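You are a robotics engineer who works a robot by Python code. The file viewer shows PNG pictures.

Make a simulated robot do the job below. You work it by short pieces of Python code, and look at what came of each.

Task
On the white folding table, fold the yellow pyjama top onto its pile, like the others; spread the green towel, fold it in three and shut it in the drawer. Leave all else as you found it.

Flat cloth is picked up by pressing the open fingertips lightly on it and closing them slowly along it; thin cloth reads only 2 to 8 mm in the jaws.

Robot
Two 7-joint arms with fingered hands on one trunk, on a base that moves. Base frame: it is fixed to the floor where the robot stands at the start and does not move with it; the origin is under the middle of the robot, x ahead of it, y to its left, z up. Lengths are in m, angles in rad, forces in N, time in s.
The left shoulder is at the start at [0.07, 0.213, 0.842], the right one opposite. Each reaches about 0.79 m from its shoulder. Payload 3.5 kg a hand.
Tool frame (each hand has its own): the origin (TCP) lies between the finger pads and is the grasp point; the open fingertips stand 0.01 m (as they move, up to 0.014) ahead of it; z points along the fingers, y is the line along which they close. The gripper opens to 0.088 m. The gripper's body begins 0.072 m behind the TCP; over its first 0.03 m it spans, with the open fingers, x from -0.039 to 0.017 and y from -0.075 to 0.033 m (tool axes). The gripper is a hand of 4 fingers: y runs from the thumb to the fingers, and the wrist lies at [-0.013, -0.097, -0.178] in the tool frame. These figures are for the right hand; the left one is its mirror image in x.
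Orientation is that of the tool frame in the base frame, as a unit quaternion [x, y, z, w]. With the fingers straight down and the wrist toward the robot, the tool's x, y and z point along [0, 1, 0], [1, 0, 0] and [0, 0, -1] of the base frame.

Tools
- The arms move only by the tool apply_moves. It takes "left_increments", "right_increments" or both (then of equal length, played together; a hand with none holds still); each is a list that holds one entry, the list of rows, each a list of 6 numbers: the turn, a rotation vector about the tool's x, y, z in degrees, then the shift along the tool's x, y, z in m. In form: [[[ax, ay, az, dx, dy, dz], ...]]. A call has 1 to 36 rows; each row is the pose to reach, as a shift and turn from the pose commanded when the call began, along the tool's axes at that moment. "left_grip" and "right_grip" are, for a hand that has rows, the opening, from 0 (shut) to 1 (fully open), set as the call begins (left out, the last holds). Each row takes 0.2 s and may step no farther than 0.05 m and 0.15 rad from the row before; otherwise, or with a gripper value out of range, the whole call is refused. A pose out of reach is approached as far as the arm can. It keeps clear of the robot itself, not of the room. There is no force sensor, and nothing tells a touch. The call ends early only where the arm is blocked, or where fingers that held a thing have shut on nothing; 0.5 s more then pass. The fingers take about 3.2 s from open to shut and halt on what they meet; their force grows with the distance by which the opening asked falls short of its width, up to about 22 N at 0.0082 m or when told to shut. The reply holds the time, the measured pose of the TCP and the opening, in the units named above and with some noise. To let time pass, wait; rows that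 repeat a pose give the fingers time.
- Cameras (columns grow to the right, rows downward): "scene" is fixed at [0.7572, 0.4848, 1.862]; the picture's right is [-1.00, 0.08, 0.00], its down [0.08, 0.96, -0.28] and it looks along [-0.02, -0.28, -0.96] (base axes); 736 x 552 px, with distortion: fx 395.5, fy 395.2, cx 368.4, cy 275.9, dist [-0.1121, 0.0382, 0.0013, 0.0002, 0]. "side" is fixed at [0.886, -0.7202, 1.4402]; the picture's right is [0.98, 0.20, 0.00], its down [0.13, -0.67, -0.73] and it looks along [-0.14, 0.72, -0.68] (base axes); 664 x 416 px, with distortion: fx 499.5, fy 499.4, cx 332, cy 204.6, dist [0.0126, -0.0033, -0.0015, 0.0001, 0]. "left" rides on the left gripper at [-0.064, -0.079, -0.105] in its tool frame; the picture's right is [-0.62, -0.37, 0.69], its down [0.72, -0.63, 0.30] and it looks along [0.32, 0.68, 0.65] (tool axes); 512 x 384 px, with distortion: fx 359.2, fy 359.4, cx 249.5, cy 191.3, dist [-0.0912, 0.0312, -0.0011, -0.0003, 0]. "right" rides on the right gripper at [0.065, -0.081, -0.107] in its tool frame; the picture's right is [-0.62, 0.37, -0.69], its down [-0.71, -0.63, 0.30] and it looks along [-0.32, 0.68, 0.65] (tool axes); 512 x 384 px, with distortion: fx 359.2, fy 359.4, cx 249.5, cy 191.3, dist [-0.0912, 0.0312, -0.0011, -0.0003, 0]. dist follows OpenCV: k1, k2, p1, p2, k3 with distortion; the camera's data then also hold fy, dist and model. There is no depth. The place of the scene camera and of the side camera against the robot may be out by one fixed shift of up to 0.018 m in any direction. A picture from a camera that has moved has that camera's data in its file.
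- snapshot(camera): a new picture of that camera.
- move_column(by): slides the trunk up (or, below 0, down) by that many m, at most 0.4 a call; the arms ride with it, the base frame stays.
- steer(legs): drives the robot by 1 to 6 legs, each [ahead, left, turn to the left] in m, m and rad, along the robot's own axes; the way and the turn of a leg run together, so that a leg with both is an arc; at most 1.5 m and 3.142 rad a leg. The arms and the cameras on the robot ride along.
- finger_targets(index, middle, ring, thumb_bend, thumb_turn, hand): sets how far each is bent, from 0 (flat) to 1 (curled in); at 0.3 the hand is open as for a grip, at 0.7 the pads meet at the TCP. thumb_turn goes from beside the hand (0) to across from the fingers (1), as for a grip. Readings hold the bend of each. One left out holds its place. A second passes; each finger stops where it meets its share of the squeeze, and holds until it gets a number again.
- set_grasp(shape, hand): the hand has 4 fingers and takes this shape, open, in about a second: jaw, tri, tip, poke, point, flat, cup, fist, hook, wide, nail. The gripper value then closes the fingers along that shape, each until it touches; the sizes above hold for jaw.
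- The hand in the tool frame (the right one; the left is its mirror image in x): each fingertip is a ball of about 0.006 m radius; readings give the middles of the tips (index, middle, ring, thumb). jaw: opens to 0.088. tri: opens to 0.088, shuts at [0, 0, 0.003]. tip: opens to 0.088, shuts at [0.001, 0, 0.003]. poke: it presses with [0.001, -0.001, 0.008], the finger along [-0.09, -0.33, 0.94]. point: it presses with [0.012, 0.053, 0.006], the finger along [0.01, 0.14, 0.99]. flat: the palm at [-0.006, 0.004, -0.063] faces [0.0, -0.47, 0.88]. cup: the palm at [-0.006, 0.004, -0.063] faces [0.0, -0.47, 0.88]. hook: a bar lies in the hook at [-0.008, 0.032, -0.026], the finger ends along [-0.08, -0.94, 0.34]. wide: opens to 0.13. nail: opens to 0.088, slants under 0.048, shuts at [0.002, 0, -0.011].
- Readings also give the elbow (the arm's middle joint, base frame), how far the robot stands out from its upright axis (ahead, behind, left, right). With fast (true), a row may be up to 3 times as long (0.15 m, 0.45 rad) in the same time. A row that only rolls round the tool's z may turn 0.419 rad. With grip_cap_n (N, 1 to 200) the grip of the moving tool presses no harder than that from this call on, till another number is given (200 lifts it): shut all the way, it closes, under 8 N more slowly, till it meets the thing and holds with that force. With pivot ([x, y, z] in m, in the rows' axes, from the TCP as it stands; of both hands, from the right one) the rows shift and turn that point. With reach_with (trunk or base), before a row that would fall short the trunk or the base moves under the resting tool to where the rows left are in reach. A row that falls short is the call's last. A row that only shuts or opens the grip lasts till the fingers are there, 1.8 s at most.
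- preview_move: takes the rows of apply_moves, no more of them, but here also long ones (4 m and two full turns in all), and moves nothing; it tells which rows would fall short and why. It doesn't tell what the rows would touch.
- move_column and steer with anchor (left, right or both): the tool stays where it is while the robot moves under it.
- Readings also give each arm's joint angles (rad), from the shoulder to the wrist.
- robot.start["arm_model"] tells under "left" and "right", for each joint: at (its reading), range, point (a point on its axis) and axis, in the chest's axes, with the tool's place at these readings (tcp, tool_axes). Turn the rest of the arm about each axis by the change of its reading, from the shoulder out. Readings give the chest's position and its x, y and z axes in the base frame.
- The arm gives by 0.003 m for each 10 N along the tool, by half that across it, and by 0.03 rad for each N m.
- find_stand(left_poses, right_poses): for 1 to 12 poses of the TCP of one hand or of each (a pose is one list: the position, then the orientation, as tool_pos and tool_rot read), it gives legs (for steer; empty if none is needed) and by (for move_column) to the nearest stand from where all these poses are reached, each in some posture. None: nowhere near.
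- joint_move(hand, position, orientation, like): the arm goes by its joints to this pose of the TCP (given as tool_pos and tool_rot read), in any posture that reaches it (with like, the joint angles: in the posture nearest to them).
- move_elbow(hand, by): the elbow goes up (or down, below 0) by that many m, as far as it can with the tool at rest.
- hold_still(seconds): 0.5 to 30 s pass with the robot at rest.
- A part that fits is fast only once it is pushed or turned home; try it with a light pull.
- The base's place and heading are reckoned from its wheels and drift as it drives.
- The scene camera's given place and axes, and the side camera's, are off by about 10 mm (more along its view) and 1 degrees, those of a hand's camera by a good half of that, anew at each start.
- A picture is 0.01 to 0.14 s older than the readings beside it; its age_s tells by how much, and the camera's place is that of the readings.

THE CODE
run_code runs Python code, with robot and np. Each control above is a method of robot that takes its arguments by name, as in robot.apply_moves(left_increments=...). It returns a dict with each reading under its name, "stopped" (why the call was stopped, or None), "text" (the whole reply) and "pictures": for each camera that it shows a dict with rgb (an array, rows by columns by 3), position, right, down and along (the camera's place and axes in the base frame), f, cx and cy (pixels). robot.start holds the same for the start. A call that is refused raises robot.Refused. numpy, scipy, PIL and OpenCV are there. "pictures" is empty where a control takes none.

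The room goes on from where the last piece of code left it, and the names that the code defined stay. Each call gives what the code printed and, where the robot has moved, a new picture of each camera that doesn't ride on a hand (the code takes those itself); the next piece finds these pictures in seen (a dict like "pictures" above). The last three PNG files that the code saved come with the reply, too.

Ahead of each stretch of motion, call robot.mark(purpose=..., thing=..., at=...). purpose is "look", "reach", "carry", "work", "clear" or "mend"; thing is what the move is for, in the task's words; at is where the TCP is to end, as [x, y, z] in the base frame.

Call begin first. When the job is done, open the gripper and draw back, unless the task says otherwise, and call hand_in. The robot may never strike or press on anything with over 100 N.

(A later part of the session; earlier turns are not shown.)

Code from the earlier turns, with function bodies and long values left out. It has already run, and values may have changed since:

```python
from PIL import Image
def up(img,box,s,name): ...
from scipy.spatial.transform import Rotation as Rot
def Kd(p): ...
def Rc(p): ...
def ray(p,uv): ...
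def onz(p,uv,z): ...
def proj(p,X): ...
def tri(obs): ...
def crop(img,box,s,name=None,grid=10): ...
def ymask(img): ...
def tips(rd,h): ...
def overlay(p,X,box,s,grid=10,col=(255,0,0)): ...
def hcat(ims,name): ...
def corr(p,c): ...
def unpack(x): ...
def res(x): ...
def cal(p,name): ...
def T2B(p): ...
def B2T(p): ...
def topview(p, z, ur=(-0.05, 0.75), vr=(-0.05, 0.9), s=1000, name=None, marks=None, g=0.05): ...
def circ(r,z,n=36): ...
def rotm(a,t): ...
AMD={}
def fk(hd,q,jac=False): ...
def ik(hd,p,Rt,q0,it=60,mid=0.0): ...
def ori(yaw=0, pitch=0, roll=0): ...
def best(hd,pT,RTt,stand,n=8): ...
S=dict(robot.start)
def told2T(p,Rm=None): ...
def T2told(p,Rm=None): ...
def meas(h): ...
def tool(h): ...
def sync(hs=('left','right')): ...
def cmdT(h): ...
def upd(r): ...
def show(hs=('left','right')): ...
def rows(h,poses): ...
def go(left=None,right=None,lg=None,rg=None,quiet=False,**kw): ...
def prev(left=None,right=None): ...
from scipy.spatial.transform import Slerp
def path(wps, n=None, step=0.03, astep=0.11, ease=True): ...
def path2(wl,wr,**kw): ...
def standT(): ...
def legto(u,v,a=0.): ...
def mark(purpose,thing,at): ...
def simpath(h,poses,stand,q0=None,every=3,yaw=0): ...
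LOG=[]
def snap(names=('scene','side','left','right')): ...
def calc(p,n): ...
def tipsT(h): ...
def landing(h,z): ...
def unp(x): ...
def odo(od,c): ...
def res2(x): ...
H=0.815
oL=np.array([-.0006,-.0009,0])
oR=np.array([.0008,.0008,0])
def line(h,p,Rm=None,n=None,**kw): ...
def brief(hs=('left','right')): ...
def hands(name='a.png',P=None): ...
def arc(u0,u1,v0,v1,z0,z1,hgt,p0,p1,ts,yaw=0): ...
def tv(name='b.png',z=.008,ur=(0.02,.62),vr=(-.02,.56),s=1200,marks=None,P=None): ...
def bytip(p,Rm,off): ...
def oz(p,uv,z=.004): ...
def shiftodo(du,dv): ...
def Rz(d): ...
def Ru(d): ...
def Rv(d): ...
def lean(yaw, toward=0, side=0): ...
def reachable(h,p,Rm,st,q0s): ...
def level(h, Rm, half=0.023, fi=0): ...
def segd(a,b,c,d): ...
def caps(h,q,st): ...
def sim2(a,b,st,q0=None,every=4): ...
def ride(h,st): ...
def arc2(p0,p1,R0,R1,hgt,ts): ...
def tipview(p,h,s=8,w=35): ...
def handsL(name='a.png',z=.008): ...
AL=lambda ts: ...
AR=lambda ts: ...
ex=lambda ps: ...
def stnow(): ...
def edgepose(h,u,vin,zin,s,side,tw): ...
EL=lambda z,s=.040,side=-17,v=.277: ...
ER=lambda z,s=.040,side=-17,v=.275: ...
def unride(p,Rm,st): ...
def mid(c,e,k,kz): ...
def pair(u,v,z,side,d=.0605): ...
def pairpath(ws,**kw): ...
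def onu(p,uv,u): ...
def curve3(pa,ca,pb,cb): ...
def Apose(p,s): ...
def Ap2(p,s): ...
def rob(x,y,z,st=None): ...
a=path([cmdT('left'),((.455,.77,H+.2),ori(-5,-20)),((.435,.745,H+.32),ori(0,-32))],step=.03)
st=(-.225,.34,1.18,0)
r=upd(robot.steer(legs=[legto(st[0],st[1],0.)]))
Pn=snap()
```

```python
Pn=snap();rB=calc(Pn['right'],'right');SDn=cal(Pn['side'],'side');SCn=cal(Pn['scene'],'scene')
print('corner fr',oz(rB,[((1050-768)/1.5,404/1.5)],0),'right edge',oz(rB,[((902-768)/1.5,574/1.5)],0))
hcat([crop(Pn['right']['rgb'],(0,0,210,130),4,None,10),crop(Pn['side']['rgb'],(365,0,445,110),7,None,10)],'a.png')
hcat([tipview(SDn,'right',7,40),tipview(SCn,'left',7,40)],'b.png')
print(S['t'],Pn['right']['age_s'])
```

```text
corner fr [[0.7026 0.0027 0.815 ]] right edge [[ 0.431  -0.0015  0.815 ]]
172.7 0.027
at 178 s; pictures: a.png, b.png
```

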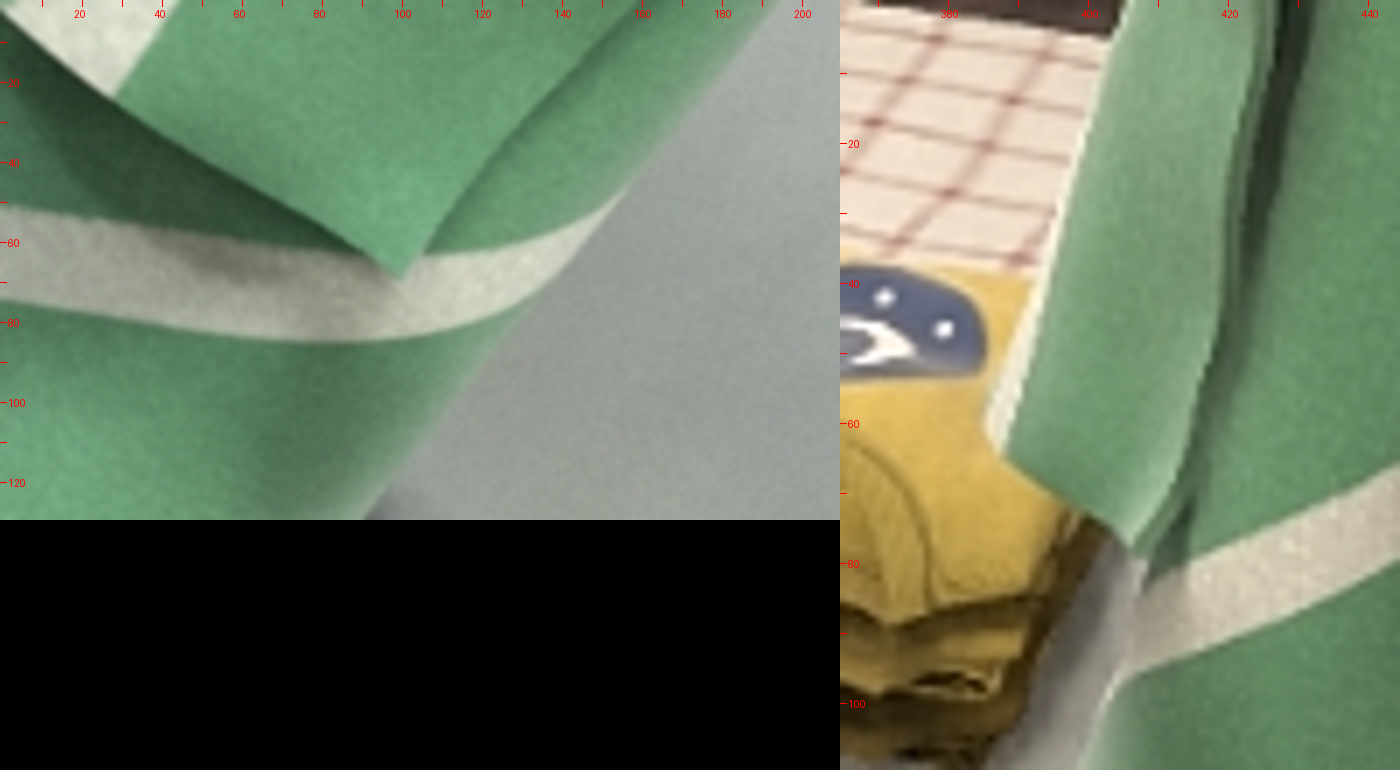

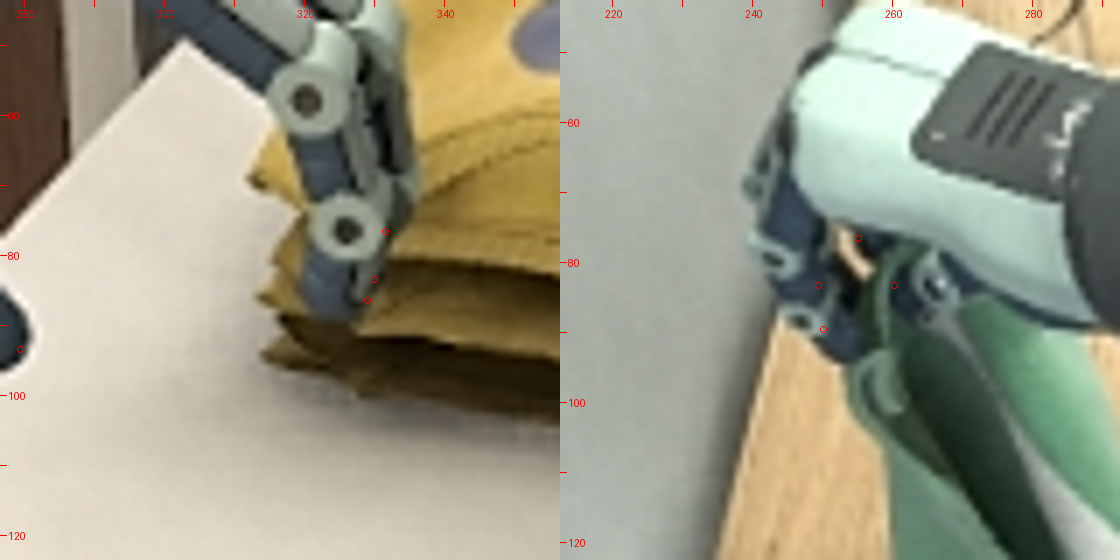

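```python
import inspect
Pn=snap()
brief(['left','right'])
```

```text
left cmd z-H 0.4902 dev [0. 0. 0.] rot [0. 0. 0.] open 0.0 tips z [3.8 4.  0.1 2. ] y [ 3.8  5.2 -1.8 -9.5] chest 1.1802
right cmd z-H 0.3193 dev [0. 0. 0.] rot [0. 0. 0.] open 0.0515 tips z [ 2.9  3.3 -0.2  2.3] y [ 32.6  32.   33.3 -32.9] chest 1.1802
at 181 s; pictures: none, as the robot has not moved
```

```python
hcat([Image.fromarray(Pn['right']['rgb']).resize((1024,768),Image.BICUBIC),crop(Pn['side']['rgb'],(340,0,500,192),4)],'a.png')
hcat([crop(Pn['scene']['rgb'],(260,60,520,300),4),Image.fromarray(Pn['left']['rgb']).resize((768,576),Image.BICUBIC)],'b.png')
crop(Pn['right']['rgb'],(0,0,220,160),6,'c.png')
```

```text
at 181 s; pictures: a.png, b.png, c.png
```

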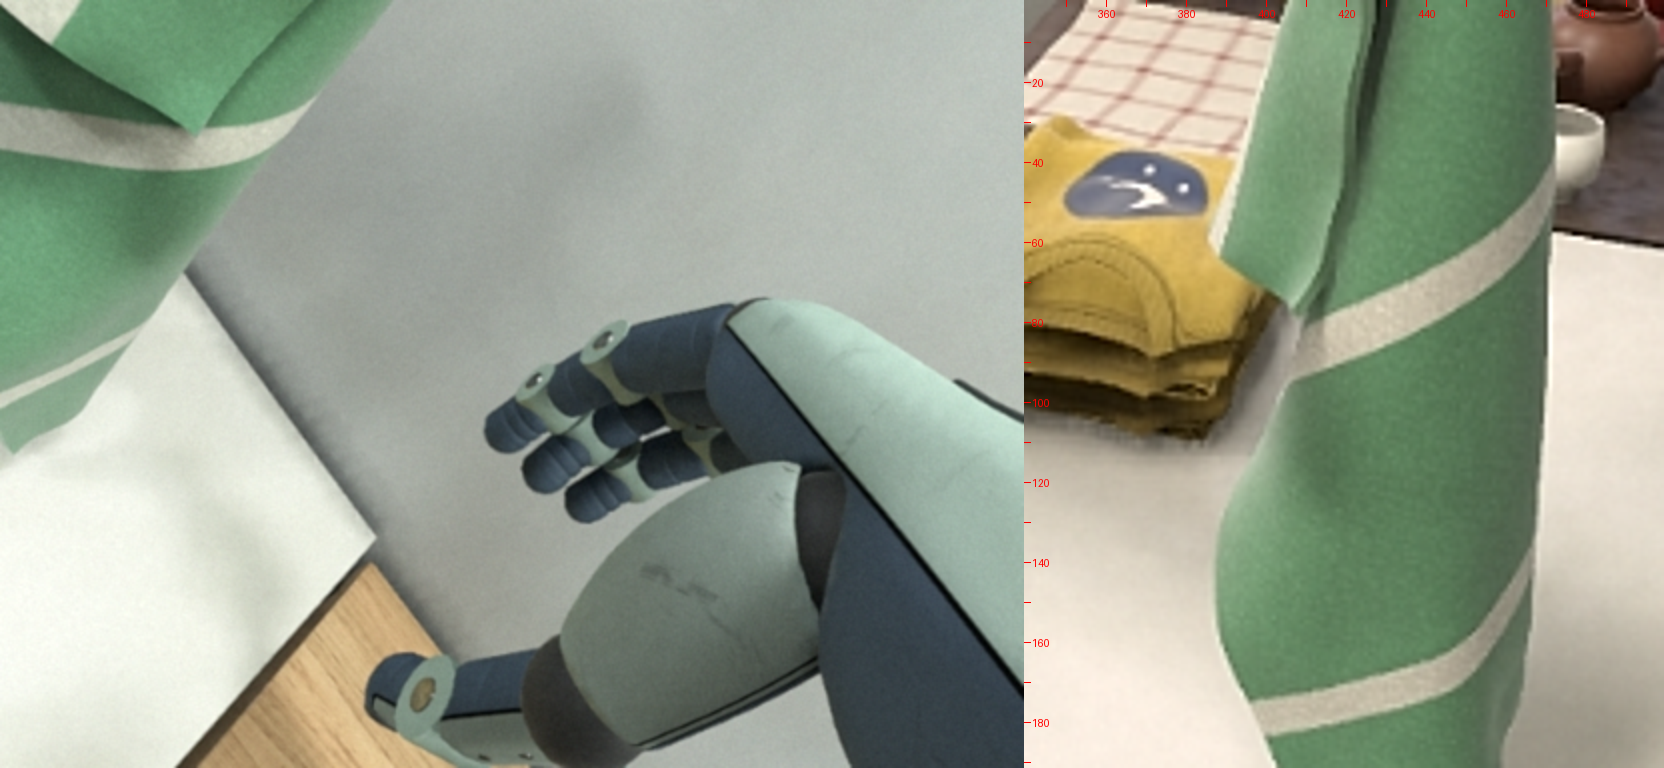

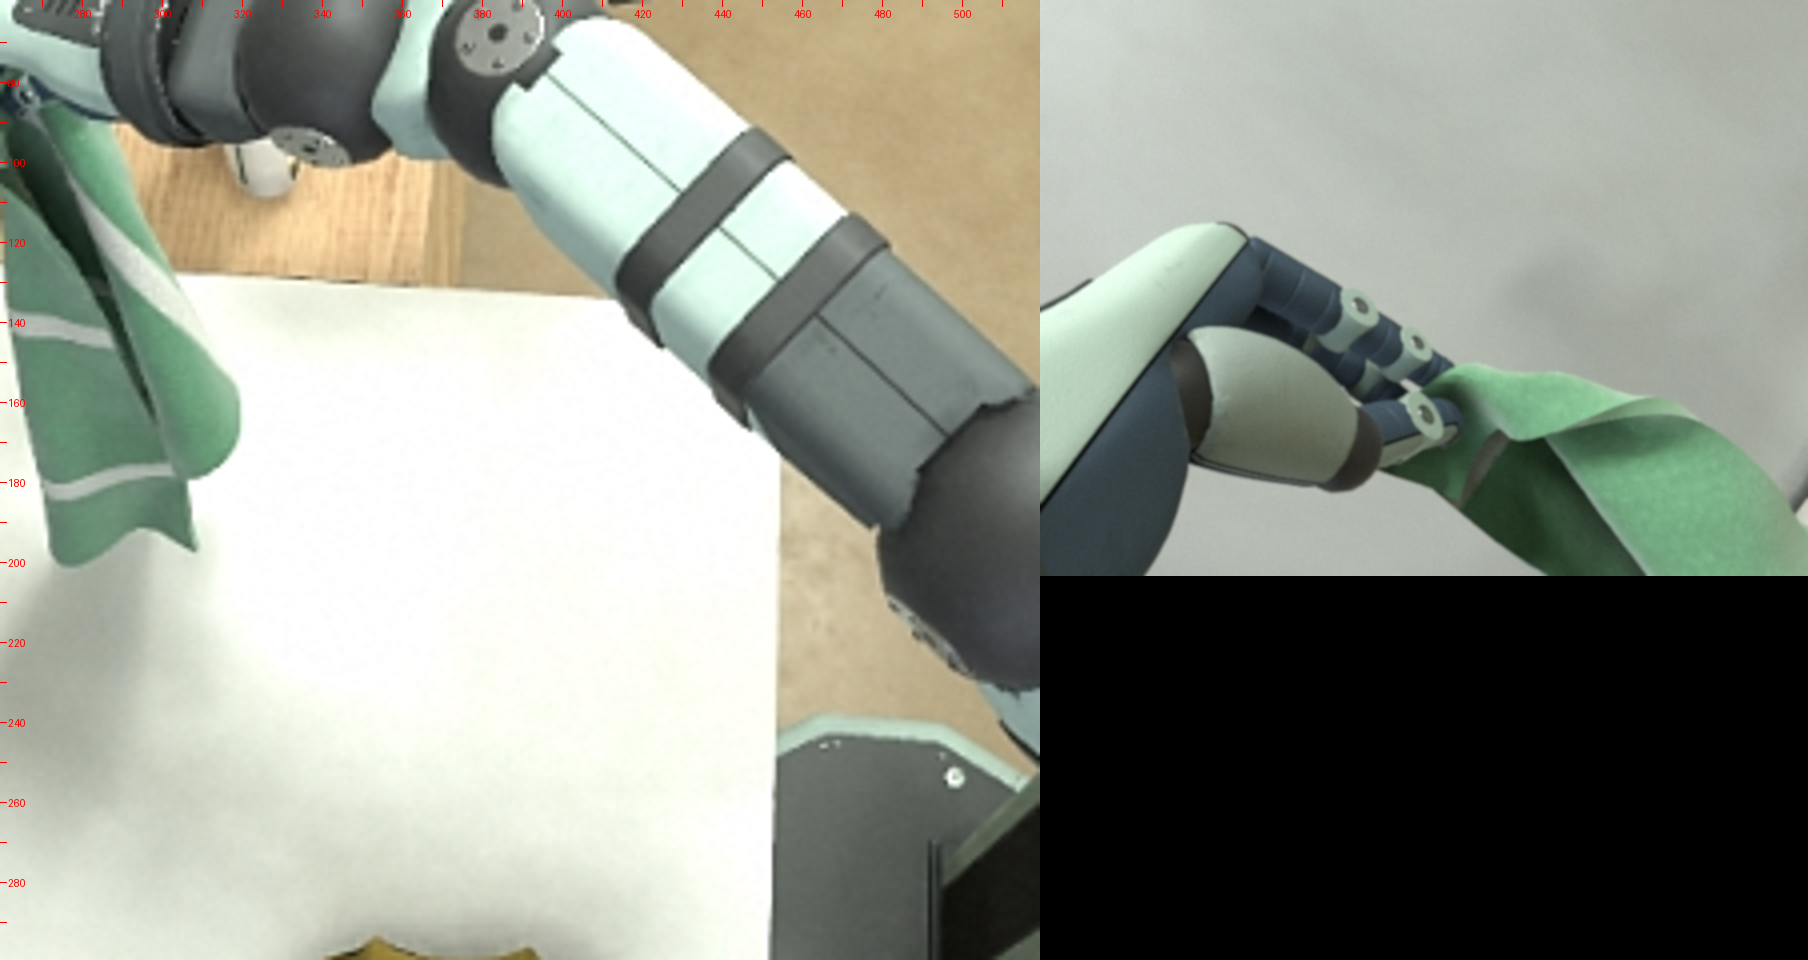

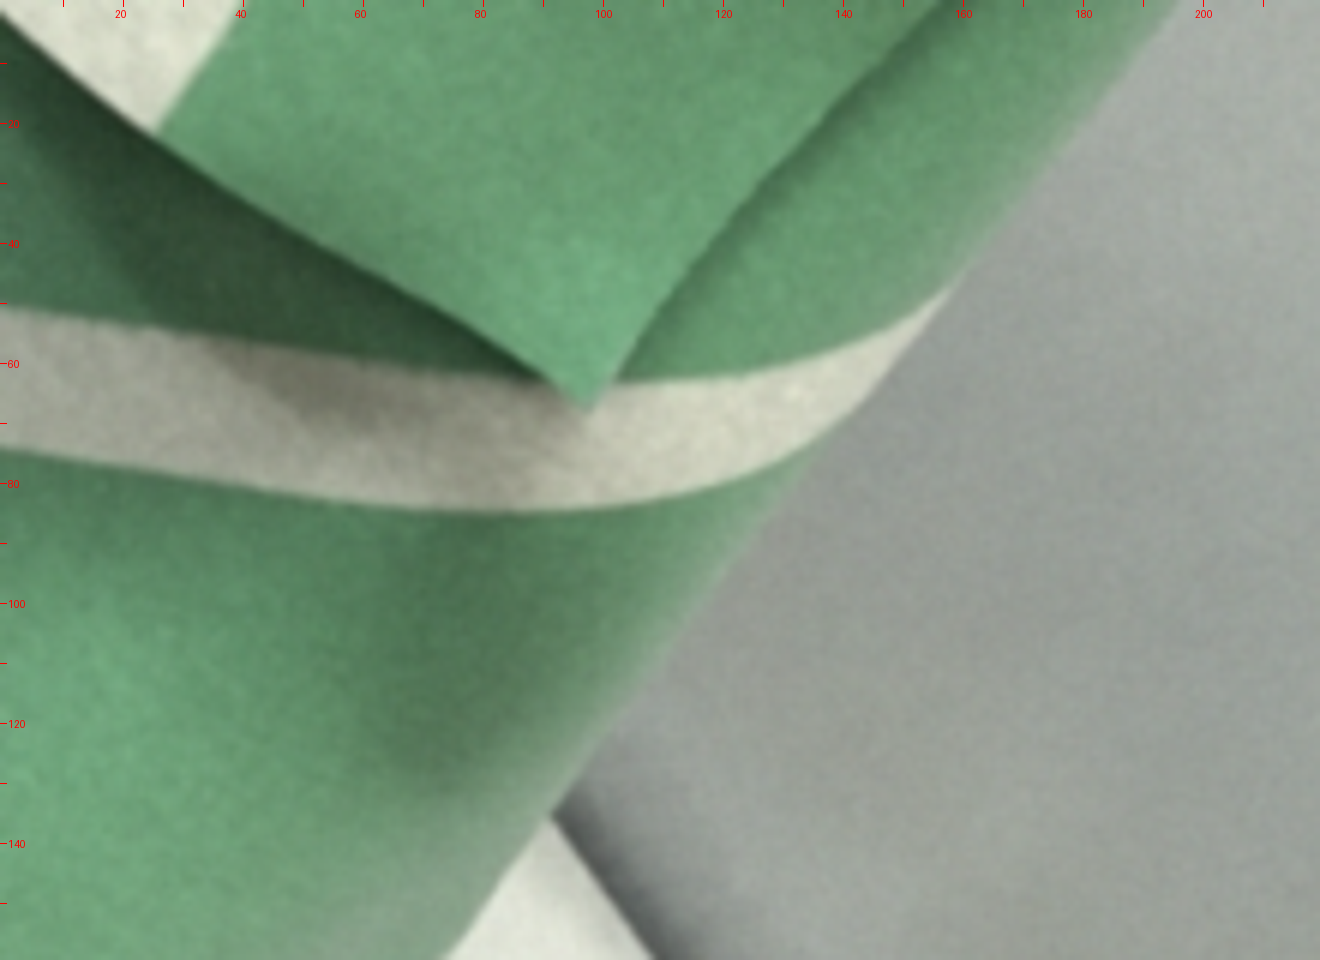

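```python
rB=calc(Pn['right'],'right');SDn=cal(Pn['side'],'side');SCn=cal(Pn['scene'],'scene');lB=calc(Pn['left'],'left')
im=crop(Pn['side']['rgb'],(370,0,480,110),10,'a.png')
def T3(obs):
    X,e=tri(obs);p=B2T(X);return np.round(p-[0,0,H],4),e
print('A',T3([(rB,(97,68)),(SDn,(407,77.5))]))
print('stripe edge',T3([(rB,(26,21.5)),(SDn,(388.5,64))]))
print('stripe edge2',T3([(rB,(-1,0)),(SDn,(385.8,60))]))
crop(Pn['scene']['rgb'],(210,40,350,220),6,'b.png')
print('cam',B2T(rB['position'])-[0,0,H],B2T(SDn['position'])-[0,0,H],B2T(SCn['position'])-[0,0,H])
```

```text
A (array([0.3962, 0.211 , 0.2678]), [0.0005, 0.0005])
stripe edge (array([0.3603, 0.2443, 0.2663]), [0.0011, 0.0011])
stripe edge2 (array([0.3522, 0.2592, 0.2647]), [0.0016, 0.0016])
cam [0.177  0.0976 0.3965] [ 0.5198 -0.4212  0.6147] [0.1937 0.747  1.0294]
at 181 s; pictures: a.png, b.png
```

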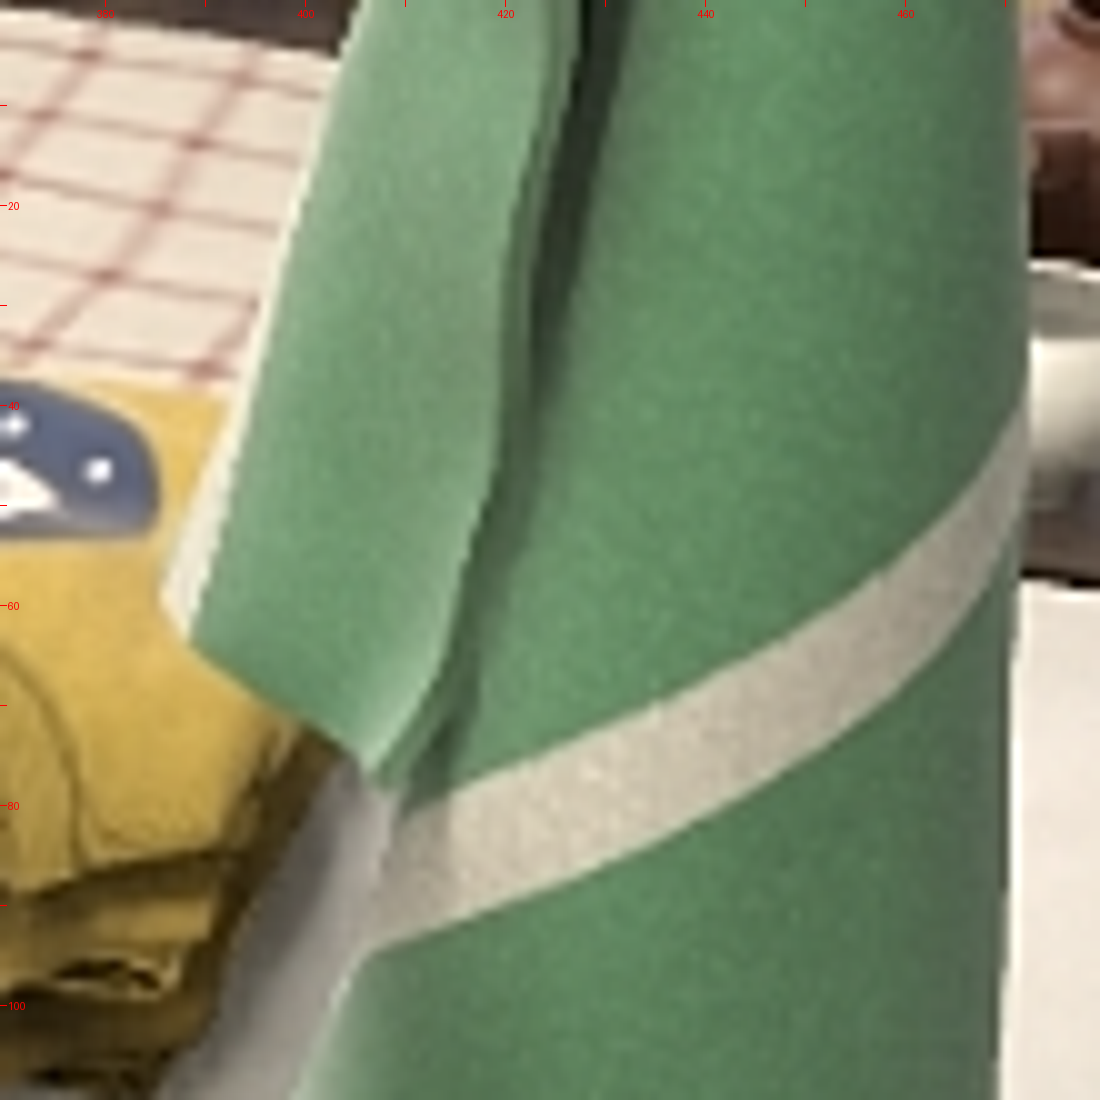

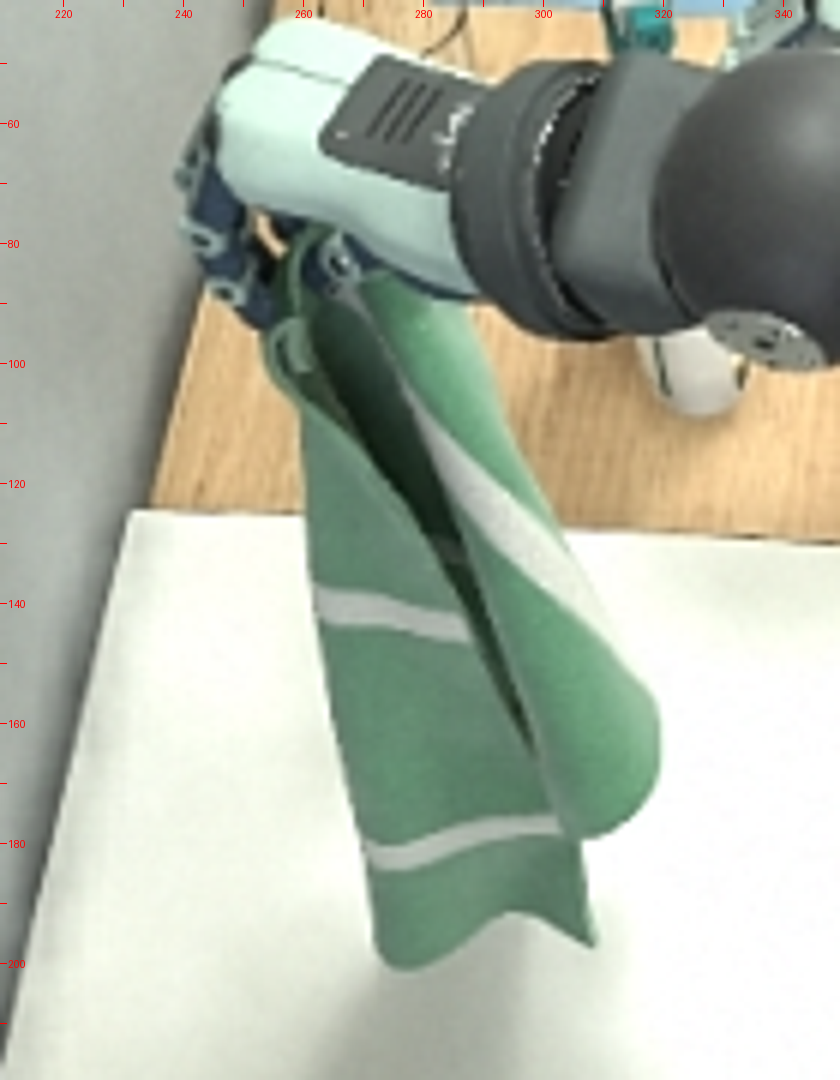

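```python
print('body stripe upper')
curve3(rB,[(60,59),(80,62),(110,63),(130,61),(145,55),(157,47)],SDn,[(409,81),(420,76),(435,70),(450,63),(462,54),(472,39)])
print('body stripe lower')
curve3(rB,[(40,80),(60,83),(80,84.5),(110,82),(130,76),(140,69)],SDn,[(406,94.5),(420,89),(435,83),(450,75),(462,66),(471,52)])
print('short edge')
curve3(rB,[(97,68),(103,60),(110,50),(120,37),(130,26),(143,12),(156,0)],SDn,[(407,77.5),(414,66),(417,54),(420,42),(421,30),(422,20),(424.5,8),(425,0)])
print('stripe edge on flap')
curve3(rB,[(26,21.5),(32,11),(39,0)],SDn,[(388.5,64),(392,52),(396,36),(400,19),(405,3)])
for h in('left','right'):
    p,Rm=cmdT(h);print(h,p-[0,0,H]);print(Rm.round(3));print(S[h+'_joint angles'])
print(AMD['left']['rng'],AMD['right']['rng'])
```

```text
body stripe upper
(60, 59) [409.  81.] [0.3948 0.2349 0.2488] [0.0003, 0.0003]
(80, 62) [412.  80.] [0.4003 0.2254 0.2571] [0.0001, 0.0001]
(110, 63) [419.  76.] [0.4123 0.2149 0.2701] [0.0, 0.0]
(130, 61) [427.  73.] [0.4231 0.2103 0.2792] [0.0001, 0.0001]
(145, 55) [436.  69.] [0.4345 0.2105 0.287 ] [0.0001, 0.0001]
(157, 47) [446.  65.] [0.4464 0.2135 0.2944] [0.0001, 0.0001]
body stripe lower
(40, 80) [406.  94.] [0.3926 0.2348 0.2258] [0.0006, 0.0006]
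(60, 83) [408.  94.] [0.3975 0.2245 0.2345] [0.0001, 0.0001]
(80, 84.5) [412.  92.] [0.4048 0.2165 0.2431] [0.0001, 0.0001]
(110, 82) [422.  88.] [0.4195 0.2082 0.2567] [0.0001, 0.0001]
(130, 76) [433.  84.] [0.4334 0.2065 0.2668] [0.0, 0.0]
(140, 69) [440.  80.] [0.4424 0.2087 0.2731] [0.0, 0.0]
short edge
(97, 68) [407.  77.] [0.3964 0.2112 0.2681] [0.0001, 0.0001]
(103, 60) [410.  73.] [0.399  0.2133 0.2741] [0.0001, 0.0001]
(110, 50) [413.  67.] [0.4021 0.2162 0.2814] [0.0001, 0.0001]
(120, 37) [416.  59.] [0.4037 0.2182 0.2925] [0.0002, 0.0002]
(130, 26) [417.  52.] [0.4048 0.219  0.3029] [0.0001, 0.0001]
(143, 12) [420.  43.] [0.4062 0.22   0.3161] [0.0001, 0.0001]
(156, 0) [421.  34.] [0.406  0.2191 0.3282] [0.0, 0.0]
stripe edge on flap
(26, 21.5) [389.  62.] [0.3603 0.2447 0.2674] [0.0001, 0.0001]
(32, 11) [390.  58.] [0.3613 0.2466 0.2744] [0.0001, 0.0001]
(39, 0) [392.  52.] [0.3626 0.2483 0.2822] [0.0, 0.0]
left [0.4358 0.2602 0.4902]
[[ 0.338  0.797  0.5  ]
 [ 0.941 -0.287 -0.178]
 [ 0.002  0.531 -0.847]]
[2.532, -0.073, 0.82, 1.15, 0.496, -0.134, -0.328]
right [0.3051 0.0583 0.3193]
[[-0.27   0.905  0.329]
 [ 0.963  0.251  0.1  ]
 [ 0.008  0.343 -0.939]]
[2.951, 0.993, 0.325, 2.108, 0.489, 0.061, -0.871]
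[[-1.1519  2.9671]
 [-0.4014  2.5656]
 [-2.5656  2.5656]
 [ 0.0349  2.5133]
 [-1.4661  1.4661]
 [-2.0071  2.0071]
 [-3.002   3.002 ]] [[-1.1519  2.9671]
 [-0.4014  2.5656]
 [-2.5656  2.5656]
 [ 0.0349  2.5133]
 [-1.4661  1.4661]
 [-2.0071  2.0071]
 [-3.002   3.002 ]]
at 181 s; pictures: none, as the robot has not moved
```

```python
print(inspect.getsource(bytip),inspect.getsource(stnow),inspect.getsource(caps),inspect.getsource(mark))
A_=np.array([.3962,.211,H+.268]);e_=np.array([-.736,.677,0]);n_=np.array([.677,.736,0]);up=np.array([0,0,1.])
def Rsup(phi,lam,e=None,n=None):
    e=e_ if e is None else e;n=n_ if n is None else n
    f,l=np.radians([phi,lam]);z0=up*np.cos(f)+e*np.sin(f);x=-e*np.cos(f)+up*np.sin(f)
    z=z0*np.cos(l)+n*np.sin(l);y=np.cross(z,x);M=np.c_[x,y,z];U,_,V=np.linalg.svd(M);return U@V
st=stnow();print(st)
for phi,lam in[(15,35),(25,35),(35,35),(25,45)]:
    Rg=Rsup(phi,lam);pg=A_+.028*e_+.0*n_+.028*up
    pre=pg-.055*n_-.05*up-.01*e_
    c=cmdT('right')
    b=path([c,(pre,Rg),(pg,Rg)],step=.02,astep=.12)
    print(phi,lam,len(b),'wrist',(pg+Rg@[-.013,-.097,-.178]-[0,0,H]).round(3))
    q=sim2([cmdT('left')],b,st,every=6);print(q['right'].round(2))
```

```text
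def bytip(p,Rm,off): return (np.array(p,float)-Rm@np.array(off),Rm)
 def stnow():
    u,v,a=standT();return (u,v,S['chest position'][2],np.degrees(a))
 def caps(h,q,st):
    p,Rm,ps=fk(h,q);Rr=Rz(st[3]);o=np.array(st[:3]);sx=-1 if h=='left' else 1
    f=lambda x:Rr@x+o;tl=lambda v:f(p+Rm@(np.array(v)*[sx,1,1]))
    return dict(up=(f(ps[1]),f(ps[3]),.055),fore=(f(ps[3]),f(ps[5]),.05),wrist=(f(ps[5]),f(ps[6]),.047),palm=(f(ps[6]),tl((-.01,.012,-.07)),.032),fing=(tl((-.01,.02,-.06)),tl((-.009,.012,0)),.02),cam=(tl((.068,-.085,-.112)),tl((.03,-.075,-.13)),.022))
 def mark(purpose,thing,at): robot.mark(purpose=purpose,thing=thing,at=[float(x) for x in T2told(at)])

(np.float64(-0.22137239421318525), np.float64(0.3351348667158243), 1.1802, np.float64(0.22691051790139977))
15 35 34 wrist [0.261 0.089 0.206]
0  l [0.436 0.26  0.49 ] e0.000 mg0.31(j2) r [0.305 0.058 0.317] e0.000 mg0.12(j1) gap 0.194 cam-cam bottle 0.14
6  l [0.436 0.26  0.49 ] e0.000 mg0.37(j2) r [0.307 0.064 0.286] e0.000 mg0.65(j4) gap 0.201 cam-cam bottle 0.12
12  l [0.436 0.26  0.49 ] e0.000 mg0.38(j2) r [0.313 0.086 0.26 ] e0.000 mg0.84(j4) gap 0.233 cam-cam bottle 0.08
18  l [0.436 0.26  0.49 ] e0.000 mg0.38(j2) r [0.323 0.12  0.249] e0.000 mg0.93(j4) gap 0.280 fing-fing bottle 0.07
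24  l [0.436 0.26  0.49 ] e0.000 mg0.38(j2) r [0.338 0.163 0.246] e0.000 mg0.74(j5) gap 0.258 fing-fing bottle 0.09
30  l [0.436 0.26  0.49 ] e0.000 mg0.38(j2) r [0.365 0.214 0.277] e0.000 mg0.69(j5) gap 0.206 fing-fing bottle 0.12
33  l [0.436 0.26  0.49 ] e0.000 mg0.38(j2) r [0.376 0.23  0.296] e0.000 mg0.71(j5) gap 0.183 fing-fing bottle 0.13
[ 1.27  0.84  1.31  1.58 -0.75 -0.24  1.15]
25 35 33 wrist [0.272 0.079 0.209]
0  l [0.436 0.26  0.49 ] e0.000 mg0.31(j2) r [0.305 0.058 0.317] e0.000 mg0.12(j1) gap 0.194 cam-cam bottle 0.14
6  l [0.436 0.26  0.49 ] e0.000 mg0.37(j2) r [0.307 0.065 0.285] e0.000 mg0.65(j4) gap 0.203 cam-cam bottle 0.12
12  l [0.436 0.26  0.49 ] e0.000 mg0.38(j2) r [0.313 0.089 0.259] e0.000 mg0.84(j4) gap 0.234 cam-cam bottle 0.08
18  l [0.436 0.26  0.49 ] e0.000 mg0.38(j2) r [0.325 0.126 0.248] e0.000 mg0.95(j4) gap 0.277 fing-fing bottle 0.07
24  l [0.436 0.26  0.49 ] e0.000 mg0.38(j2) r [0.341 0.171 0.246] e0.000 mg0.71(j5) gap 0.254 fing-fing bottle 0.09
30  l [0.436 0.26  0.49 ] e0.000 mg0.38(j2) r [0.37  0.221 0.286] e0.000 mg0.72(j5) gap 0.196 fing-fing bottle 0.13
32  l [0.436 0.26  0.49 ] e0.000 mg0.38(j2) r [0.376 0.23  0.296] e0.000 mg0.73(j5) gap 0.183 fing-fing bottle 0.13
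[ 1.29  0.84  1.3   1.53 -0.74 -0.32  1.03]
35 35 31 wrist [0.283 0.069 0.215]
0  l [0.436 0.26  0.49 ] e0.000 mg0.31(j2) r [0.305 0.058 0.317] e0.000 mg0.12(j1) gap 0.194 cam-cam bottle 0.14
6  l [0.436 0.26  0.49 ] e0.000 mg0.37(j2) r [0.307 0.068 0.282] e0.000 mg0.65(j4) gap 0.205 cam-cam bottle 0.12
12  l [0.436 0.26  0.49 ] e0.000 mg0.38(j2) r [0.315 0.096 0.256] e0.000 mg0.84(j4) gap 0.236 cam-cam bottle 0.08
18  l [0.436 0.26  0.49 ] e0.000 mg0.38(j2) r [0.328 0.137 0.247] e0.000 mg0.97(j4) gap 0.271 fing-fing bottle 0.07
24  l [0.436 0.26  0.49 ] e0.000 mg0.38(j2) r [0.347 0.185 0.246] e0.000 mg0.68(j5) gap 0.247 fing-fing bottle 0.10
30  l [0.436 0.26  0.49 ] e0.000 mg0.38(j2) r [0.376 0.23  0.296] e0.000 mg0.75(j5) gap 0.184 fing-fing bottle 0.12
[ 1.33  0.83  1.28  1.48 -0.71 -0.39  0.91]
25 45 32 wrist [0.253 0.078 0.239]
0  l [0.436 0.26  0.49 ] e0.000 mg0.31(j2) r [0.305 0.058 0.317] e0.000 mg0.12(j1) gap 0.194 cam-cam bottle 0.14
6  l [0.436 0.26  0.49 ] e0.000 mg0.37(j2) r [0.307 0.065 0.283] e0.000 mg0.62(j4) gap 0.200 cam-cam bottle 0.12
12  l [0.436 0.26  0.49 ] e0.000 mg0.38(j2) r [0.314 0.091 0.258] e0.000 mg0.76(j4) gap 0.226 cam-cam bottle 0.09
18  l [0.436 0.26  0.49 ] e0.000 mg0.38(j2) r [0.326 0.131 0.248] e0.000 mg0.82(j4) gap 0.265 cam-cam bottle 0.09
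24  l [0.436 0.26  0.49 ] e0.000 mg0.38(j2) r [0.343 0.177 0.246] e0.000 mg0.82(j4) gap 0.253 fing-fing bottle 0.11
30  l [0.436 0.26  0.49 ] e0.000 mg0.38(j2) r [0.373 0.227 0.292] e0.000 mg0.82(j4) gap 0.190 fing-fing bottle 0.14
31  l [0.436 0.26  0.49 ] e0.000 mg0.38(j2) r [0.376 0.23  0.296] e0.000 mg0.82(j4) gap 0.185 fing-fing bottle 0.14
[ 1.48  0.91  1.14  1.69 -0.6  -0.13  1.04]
at 181 s; pictures: none, as the robot has not moved
```

```python
Rg=Rsup(25,35);pg=A_+.028*e_+.028*up
pre=pg-.05*n_-.048*up-.006*e_
c=cmdT('right')
Rmid=Slerp([0,1],Rot.from_matrix([c[1],Rg]))(.45).as_matrix()
b=path([c,(np.array([.305,.125,H+.275]),Rmid),(pre,Rg)],step=.025,astep=.125)
print(len(b),pre-[0,0,H])
q=sim2([cmdT('left')],b,stnow(),every=5)
r=prev(None,b)
if 'fall short' not in r['text']:
    mark('reach','green towel, free corner',pre)
    r=go(None,b,rg=.48,quiet=True)
    brief(['left','right']);print(S['right_joint angles'],B2T(S['right_elbow']) if 'right_elbow' in S else [k for k in S])
    Pn=snap();rB=calc(Pn['right'],'right');SDn=cal(Pn['side'],'side')
    hcat([Image.fromarray(Pn['right']['rgb']).resize((1024,768),Image.BICUBIC),crop(Pn['side']['rgb'],(320,0,480,192),4)],'a.png')
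```

```text
27 [0.3462 0.1891 0.248 ]
0  l [0.436 0.26  0.49 ] e0.000 mg0.31(j2) r [0.305 0.06  0.318] e0.000 mg0.12(j1) gap 0.192 cam-cam bottle 0.14
5  l [0.436 0.26  0.49 ] e0.000 mg0.36(j2) r [0.305 0.086 0.299] e0.000 mg0.59(j4) gap 0.179 cam-cam bottle 0.15
10  l [0.436 0.26  0.49 ] e0.000 mg0.38(j2) r [0.305 0.117 0.279] e0.000 mg0.71(j4) gap 0.191 cam-cam bottle 0.12
15  l [0.436 0.26  0.49 ] e0.000 mg0.38(j2) r [0.309 0.145 0.265] e0.000 mg0.79(j4) gap 0.230 cam-cam bottle 0.10
20  l [0.436 0.26  0.49 ] e0.000 mg0.38(j2) r [0.327 0.17  0.254] e0.000 mg0.91(j4) gap 0.254 fing-fing bottle 0.10
25  l [0.436 0.26  0.49 ] e0.000 mg0.38(j2) r [0.345 0.188 0.248] e0.000 mg0.65(j5) gap 0.245 fing-fing bottle 0.10
26  l [0.436 0.26  0.49 ] e0.000 mg0.38(j2) r [0.346 0.189 0.248] e0.000 mg0.64(j5) gap 0.245 fing-fing bottle 0.10
every row is in reach
right fingertips at the last pose, as now bent (base frame): [[0.834, -0.075, 1.051], [0.826, -0.064, 1.044], [0.819, -0.056, 1.036], [0.779, -0.091, 1.081]]
left cmd z-H 0.4902 dev [ 0.7  2.2 -0.3] rot [-0.2  0.1  0. ] open 0.0 tips z [3.8 4.  0.1 2. ] y [ 3.8  5.2 -1.8 -9.5] chest 1.18
right cmd z-H 0.2480 dev [ 1.1  1.6 -0. ] rot [-0.2 -0.1  0.3] open 0.0428 tips z [ 3.1  2.7 -0.2  1.9] y [ 26.9  27.1  27.9 -28. ] chest 1.18
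[1.244, 0.908, 1.152, 1.546, -0.918, -0.386, 1.021] [ 0.035  -0.091   1.1041]
at 186 s; pictures: scene, side, a.png
```

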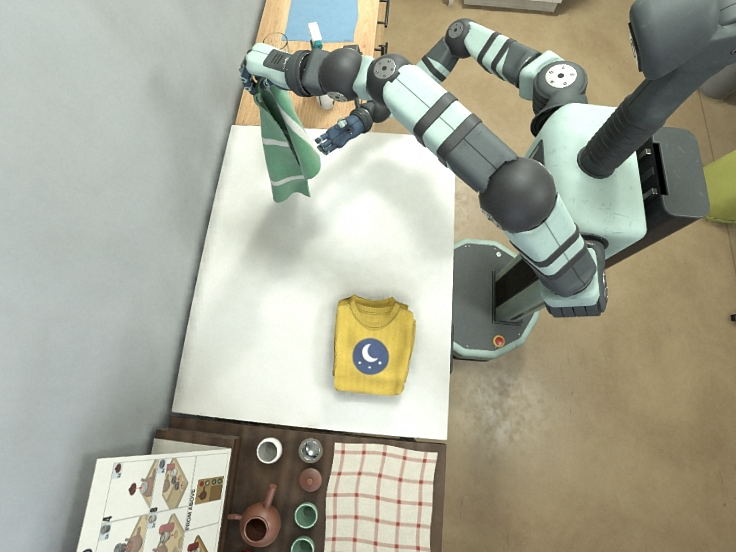

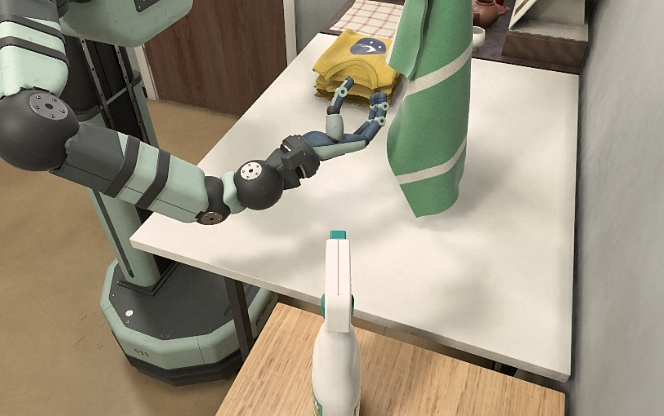

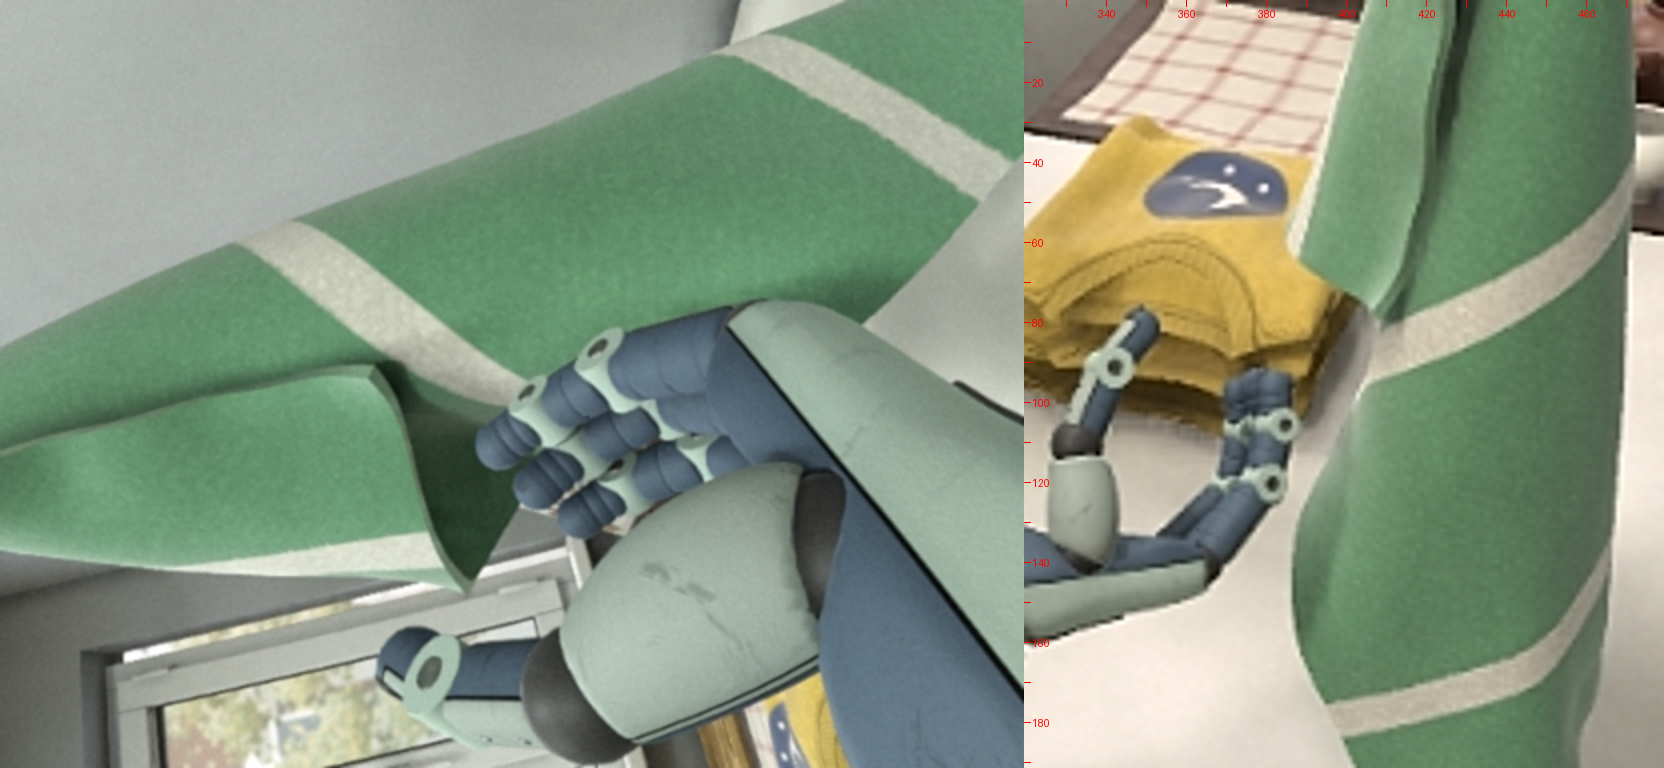

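```python
print('A',T3([(rB,(185,186)),(SDn,(406.5,77.5))]))
print('stripe',T3([(rB,(212.5,266.5)),(SDn,(388.5,64))]))
print('stripe2',T3([(rB,(221,284)),(SDn,(385.8,60))]))
rB0=calc(LOG[-2]['right'],'right') if isinstance(LOG[-2],dict) else None
print(type(LOG[-1]))
try:
    print('A two right views',T3([(rB,(185,186)),(rB0,(97,68))]))
    print('stripe two right views',T3([(rB,(212.5,266.5)),(rB0,(26,21.5))]))
except Exception as e:print(e)
print('tips',(tipsT('right')-[0,0,H]).round(4))
SCn=cal(Pn['scene'],'scene')
hcat([tipview(SDn,'right',8,45),tipview(SCn,'right',8,45)],'a.png')
tipview(rB,'right',4,120).save('b.png')
print(oR,oL)
```

```text
A (array([0.398 , 0.2059, 0.2679]), [0.0025, 0.0025])
stripe (array([0.3621, 0.2399, 0.2665]), [0.0015, 0.0015])
stripe2 (array([0.354 , 0.2534, 0.2653]), [0.001, 0.001])
<class 'tuple'>
'NoneType' object is not subscriptable
tips [[0.3707 0.2015 0.2385]
 [0.3611 0.2103 0.2319]
 [0.3524 0.2167 0.2237]
 [0.3273 0.1793 0.2642]]
[0.0008 0.0008 0.    ] [-0.0006 -0.0009  0.    ]
at 186 s; pictures: a.png, b.png
```

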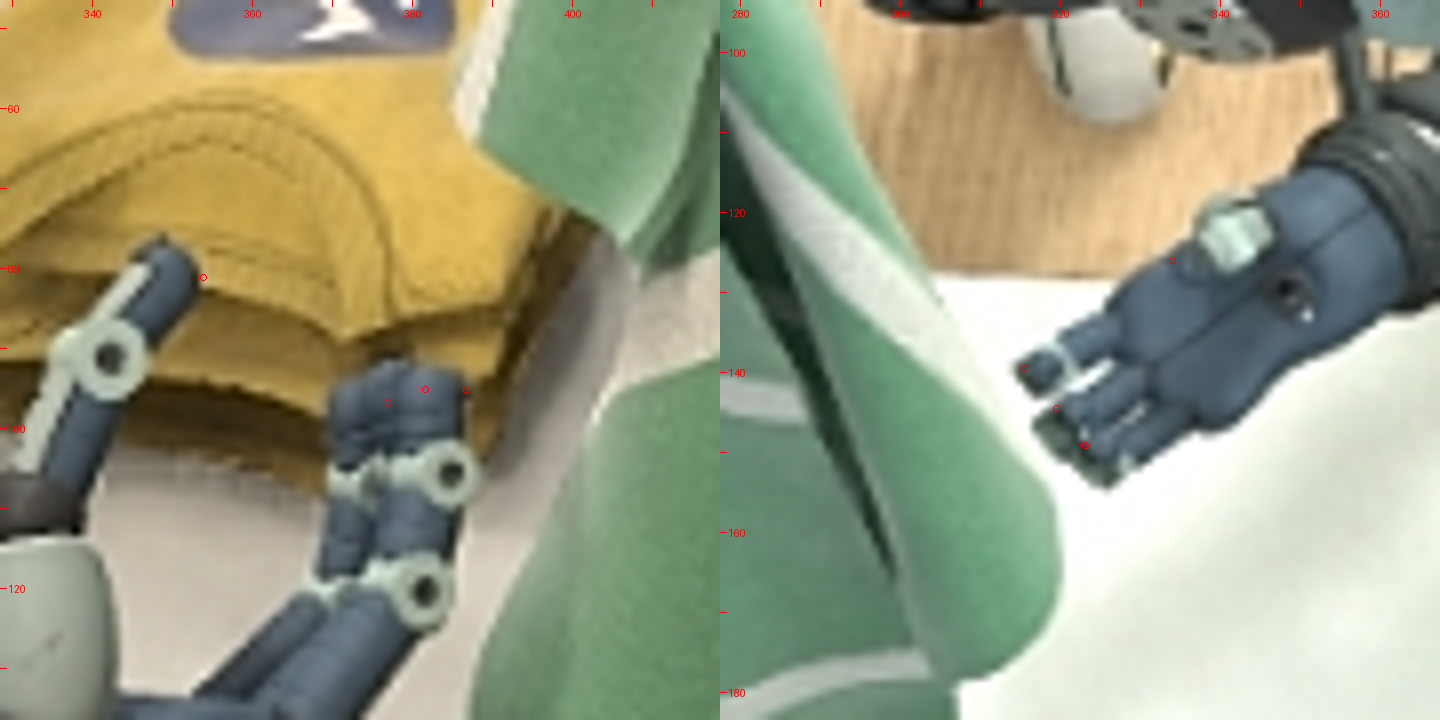

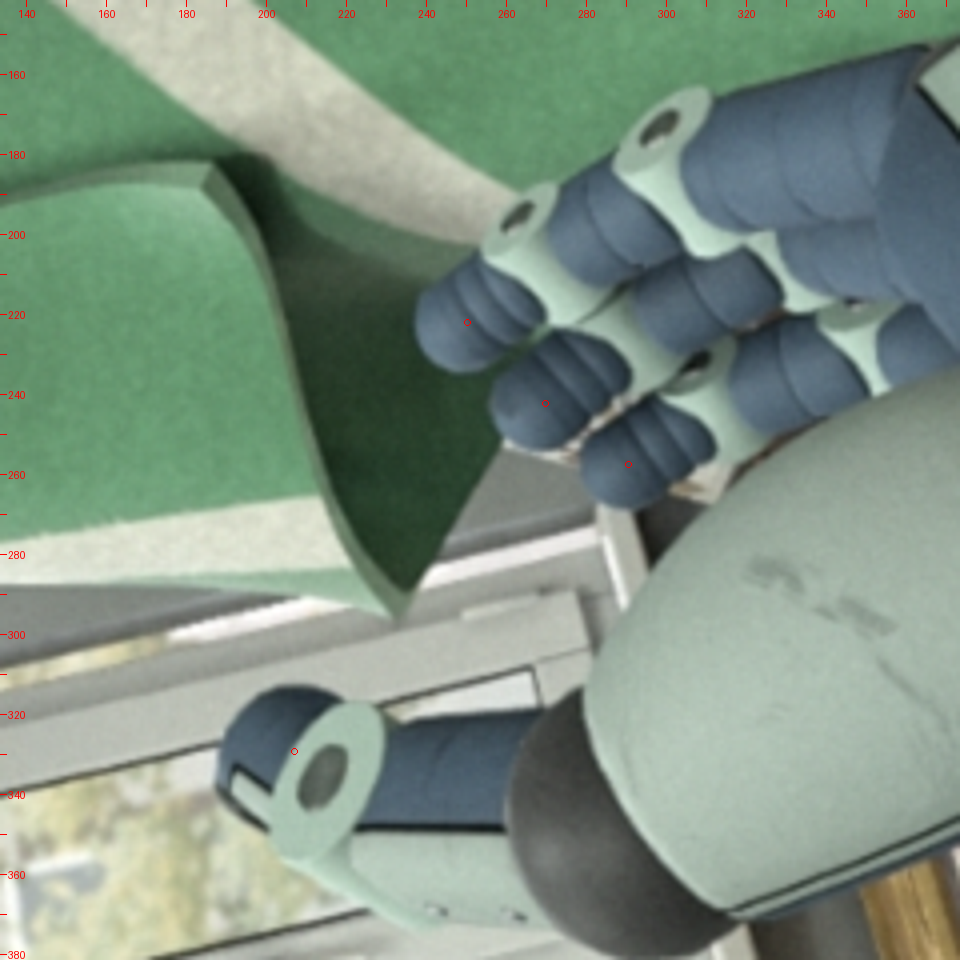

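```python
shiftodo(-.006,0)
rB=calc(Pn['right'],'right')
a1=T3([(rB,(185,186)),(SDn,(406.5,77.5))]);s1=T3([(rB,(212.5,266.5)),(SDn,(388.5,64))]);s2=T3([(rB,(221,284)),(SDn,(385.8,60))])
print(a1,s1,s2)
print('long edge');curve3(rB,[(196,200),(202,220),(207,243)],SDn,[(406.5,77.5),(397,70.5),(388.5,64)])
print('short edge');curve3(rB,[(160,185),(120,194),(60,208),(10,222)],SDn,[(407,77.5),(414,66),(417,54),(420,42),(421,30),(422,20),(424.5,8),(425,0)])
print('body stripe upper');curve3(rB,[(140,140),(180,170),(200,186),(225,197)],SDn,[(408,82),(420,76),(435,70),(450,63),(462,54),(472,39)])
print('body stripe lower');curve3(rB,[(175,130),(200,152),(230,174),(260,188)],SDn,[(405,95),(420,89),(435,83),(450,75),(462,66),(471,52)])
print('tips',(tipsT('right')-[0,0,H]).round(4));print(cmdT('right')[0]-[0,0,H],cmdT('left')[0]-[0,0,H])
hcat([tipview(SDn,'right',8,45),tipview(SCn,'right',8,45)],'a.png')
```

```text
(array([0.3957, 0.2101, 0.2673]), [0.0003, 0.0003]) (array([0.3591, 0.2442, 0.2657]), [0.001, 0.001]) (array([0.3508, 0.2577, 0.2645]), [0.0015, 0.0015])
long edge
(196, 200) [404.  76.] [0.3906 0.2193 0.2643] [0.0, 0.0]
(202, 220) [400.  72.] [0.3813 0.227  0.2643] [0.0, 0.0]
(207, 243) [394.  68.] [0.3701 0.2351 0.2653] [0.0, 0.0]
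short edge
(160, 185) [413.  68.] [0.4019 0.2134 0.281 ] [0.0, 0.0]
(120, 194) [418.  51.] [0.4051 0.2177 0.3051] [0.0001, 0.0001]
(60, 208) [421.  26.] [0.4059 0.2173 0.3406] [0.0, 0.0]
(10, 222) [425.   1.] [0.4061 0.2186 0.3722] [0.0, 0.0]
body stripe upper
(140, 140) [426.  74.] [0.4236 0.1993 0.2843] [0.0, 0.0]
(180, 170) [410.  81.] [0.4019 0.2027 0.2669] [0.0, 0.0]
(200, 186) [408.  82.] [0.3968 0.2148 0.2593] [0.001, 0.001]
(225, 197) [408.  82.] [0.3938 0.2325 0.249 ] [0.0005, 0.0005]
body stripe lower
(175, 130) [420.  89.] [0.4189 0.1919 0.2637] [0.0, 0.0]
(200, 152) [405.  95.] [0.4006 0.1878 0.2532] [0.0, 0.0]
(230, 174) [468.  56.] [0.4628 0.3493 0.2467] [0.0001, 0.0001]
(260, 188) [466.  59.] [0.4575 0.39   0.2209] [0.0, 0.0]
tips [[0.3647 0.2015 0.2385]
 [0.3551 0.2103 0.2319]
 [0.3464 0.2167 0.2237]
 [0.3213 0.1793 0.2642]]
[0.3402 0.1891 0.248 ] [0.4298 0.2602 0.4902]
at 186 s; pictures: a.png
```

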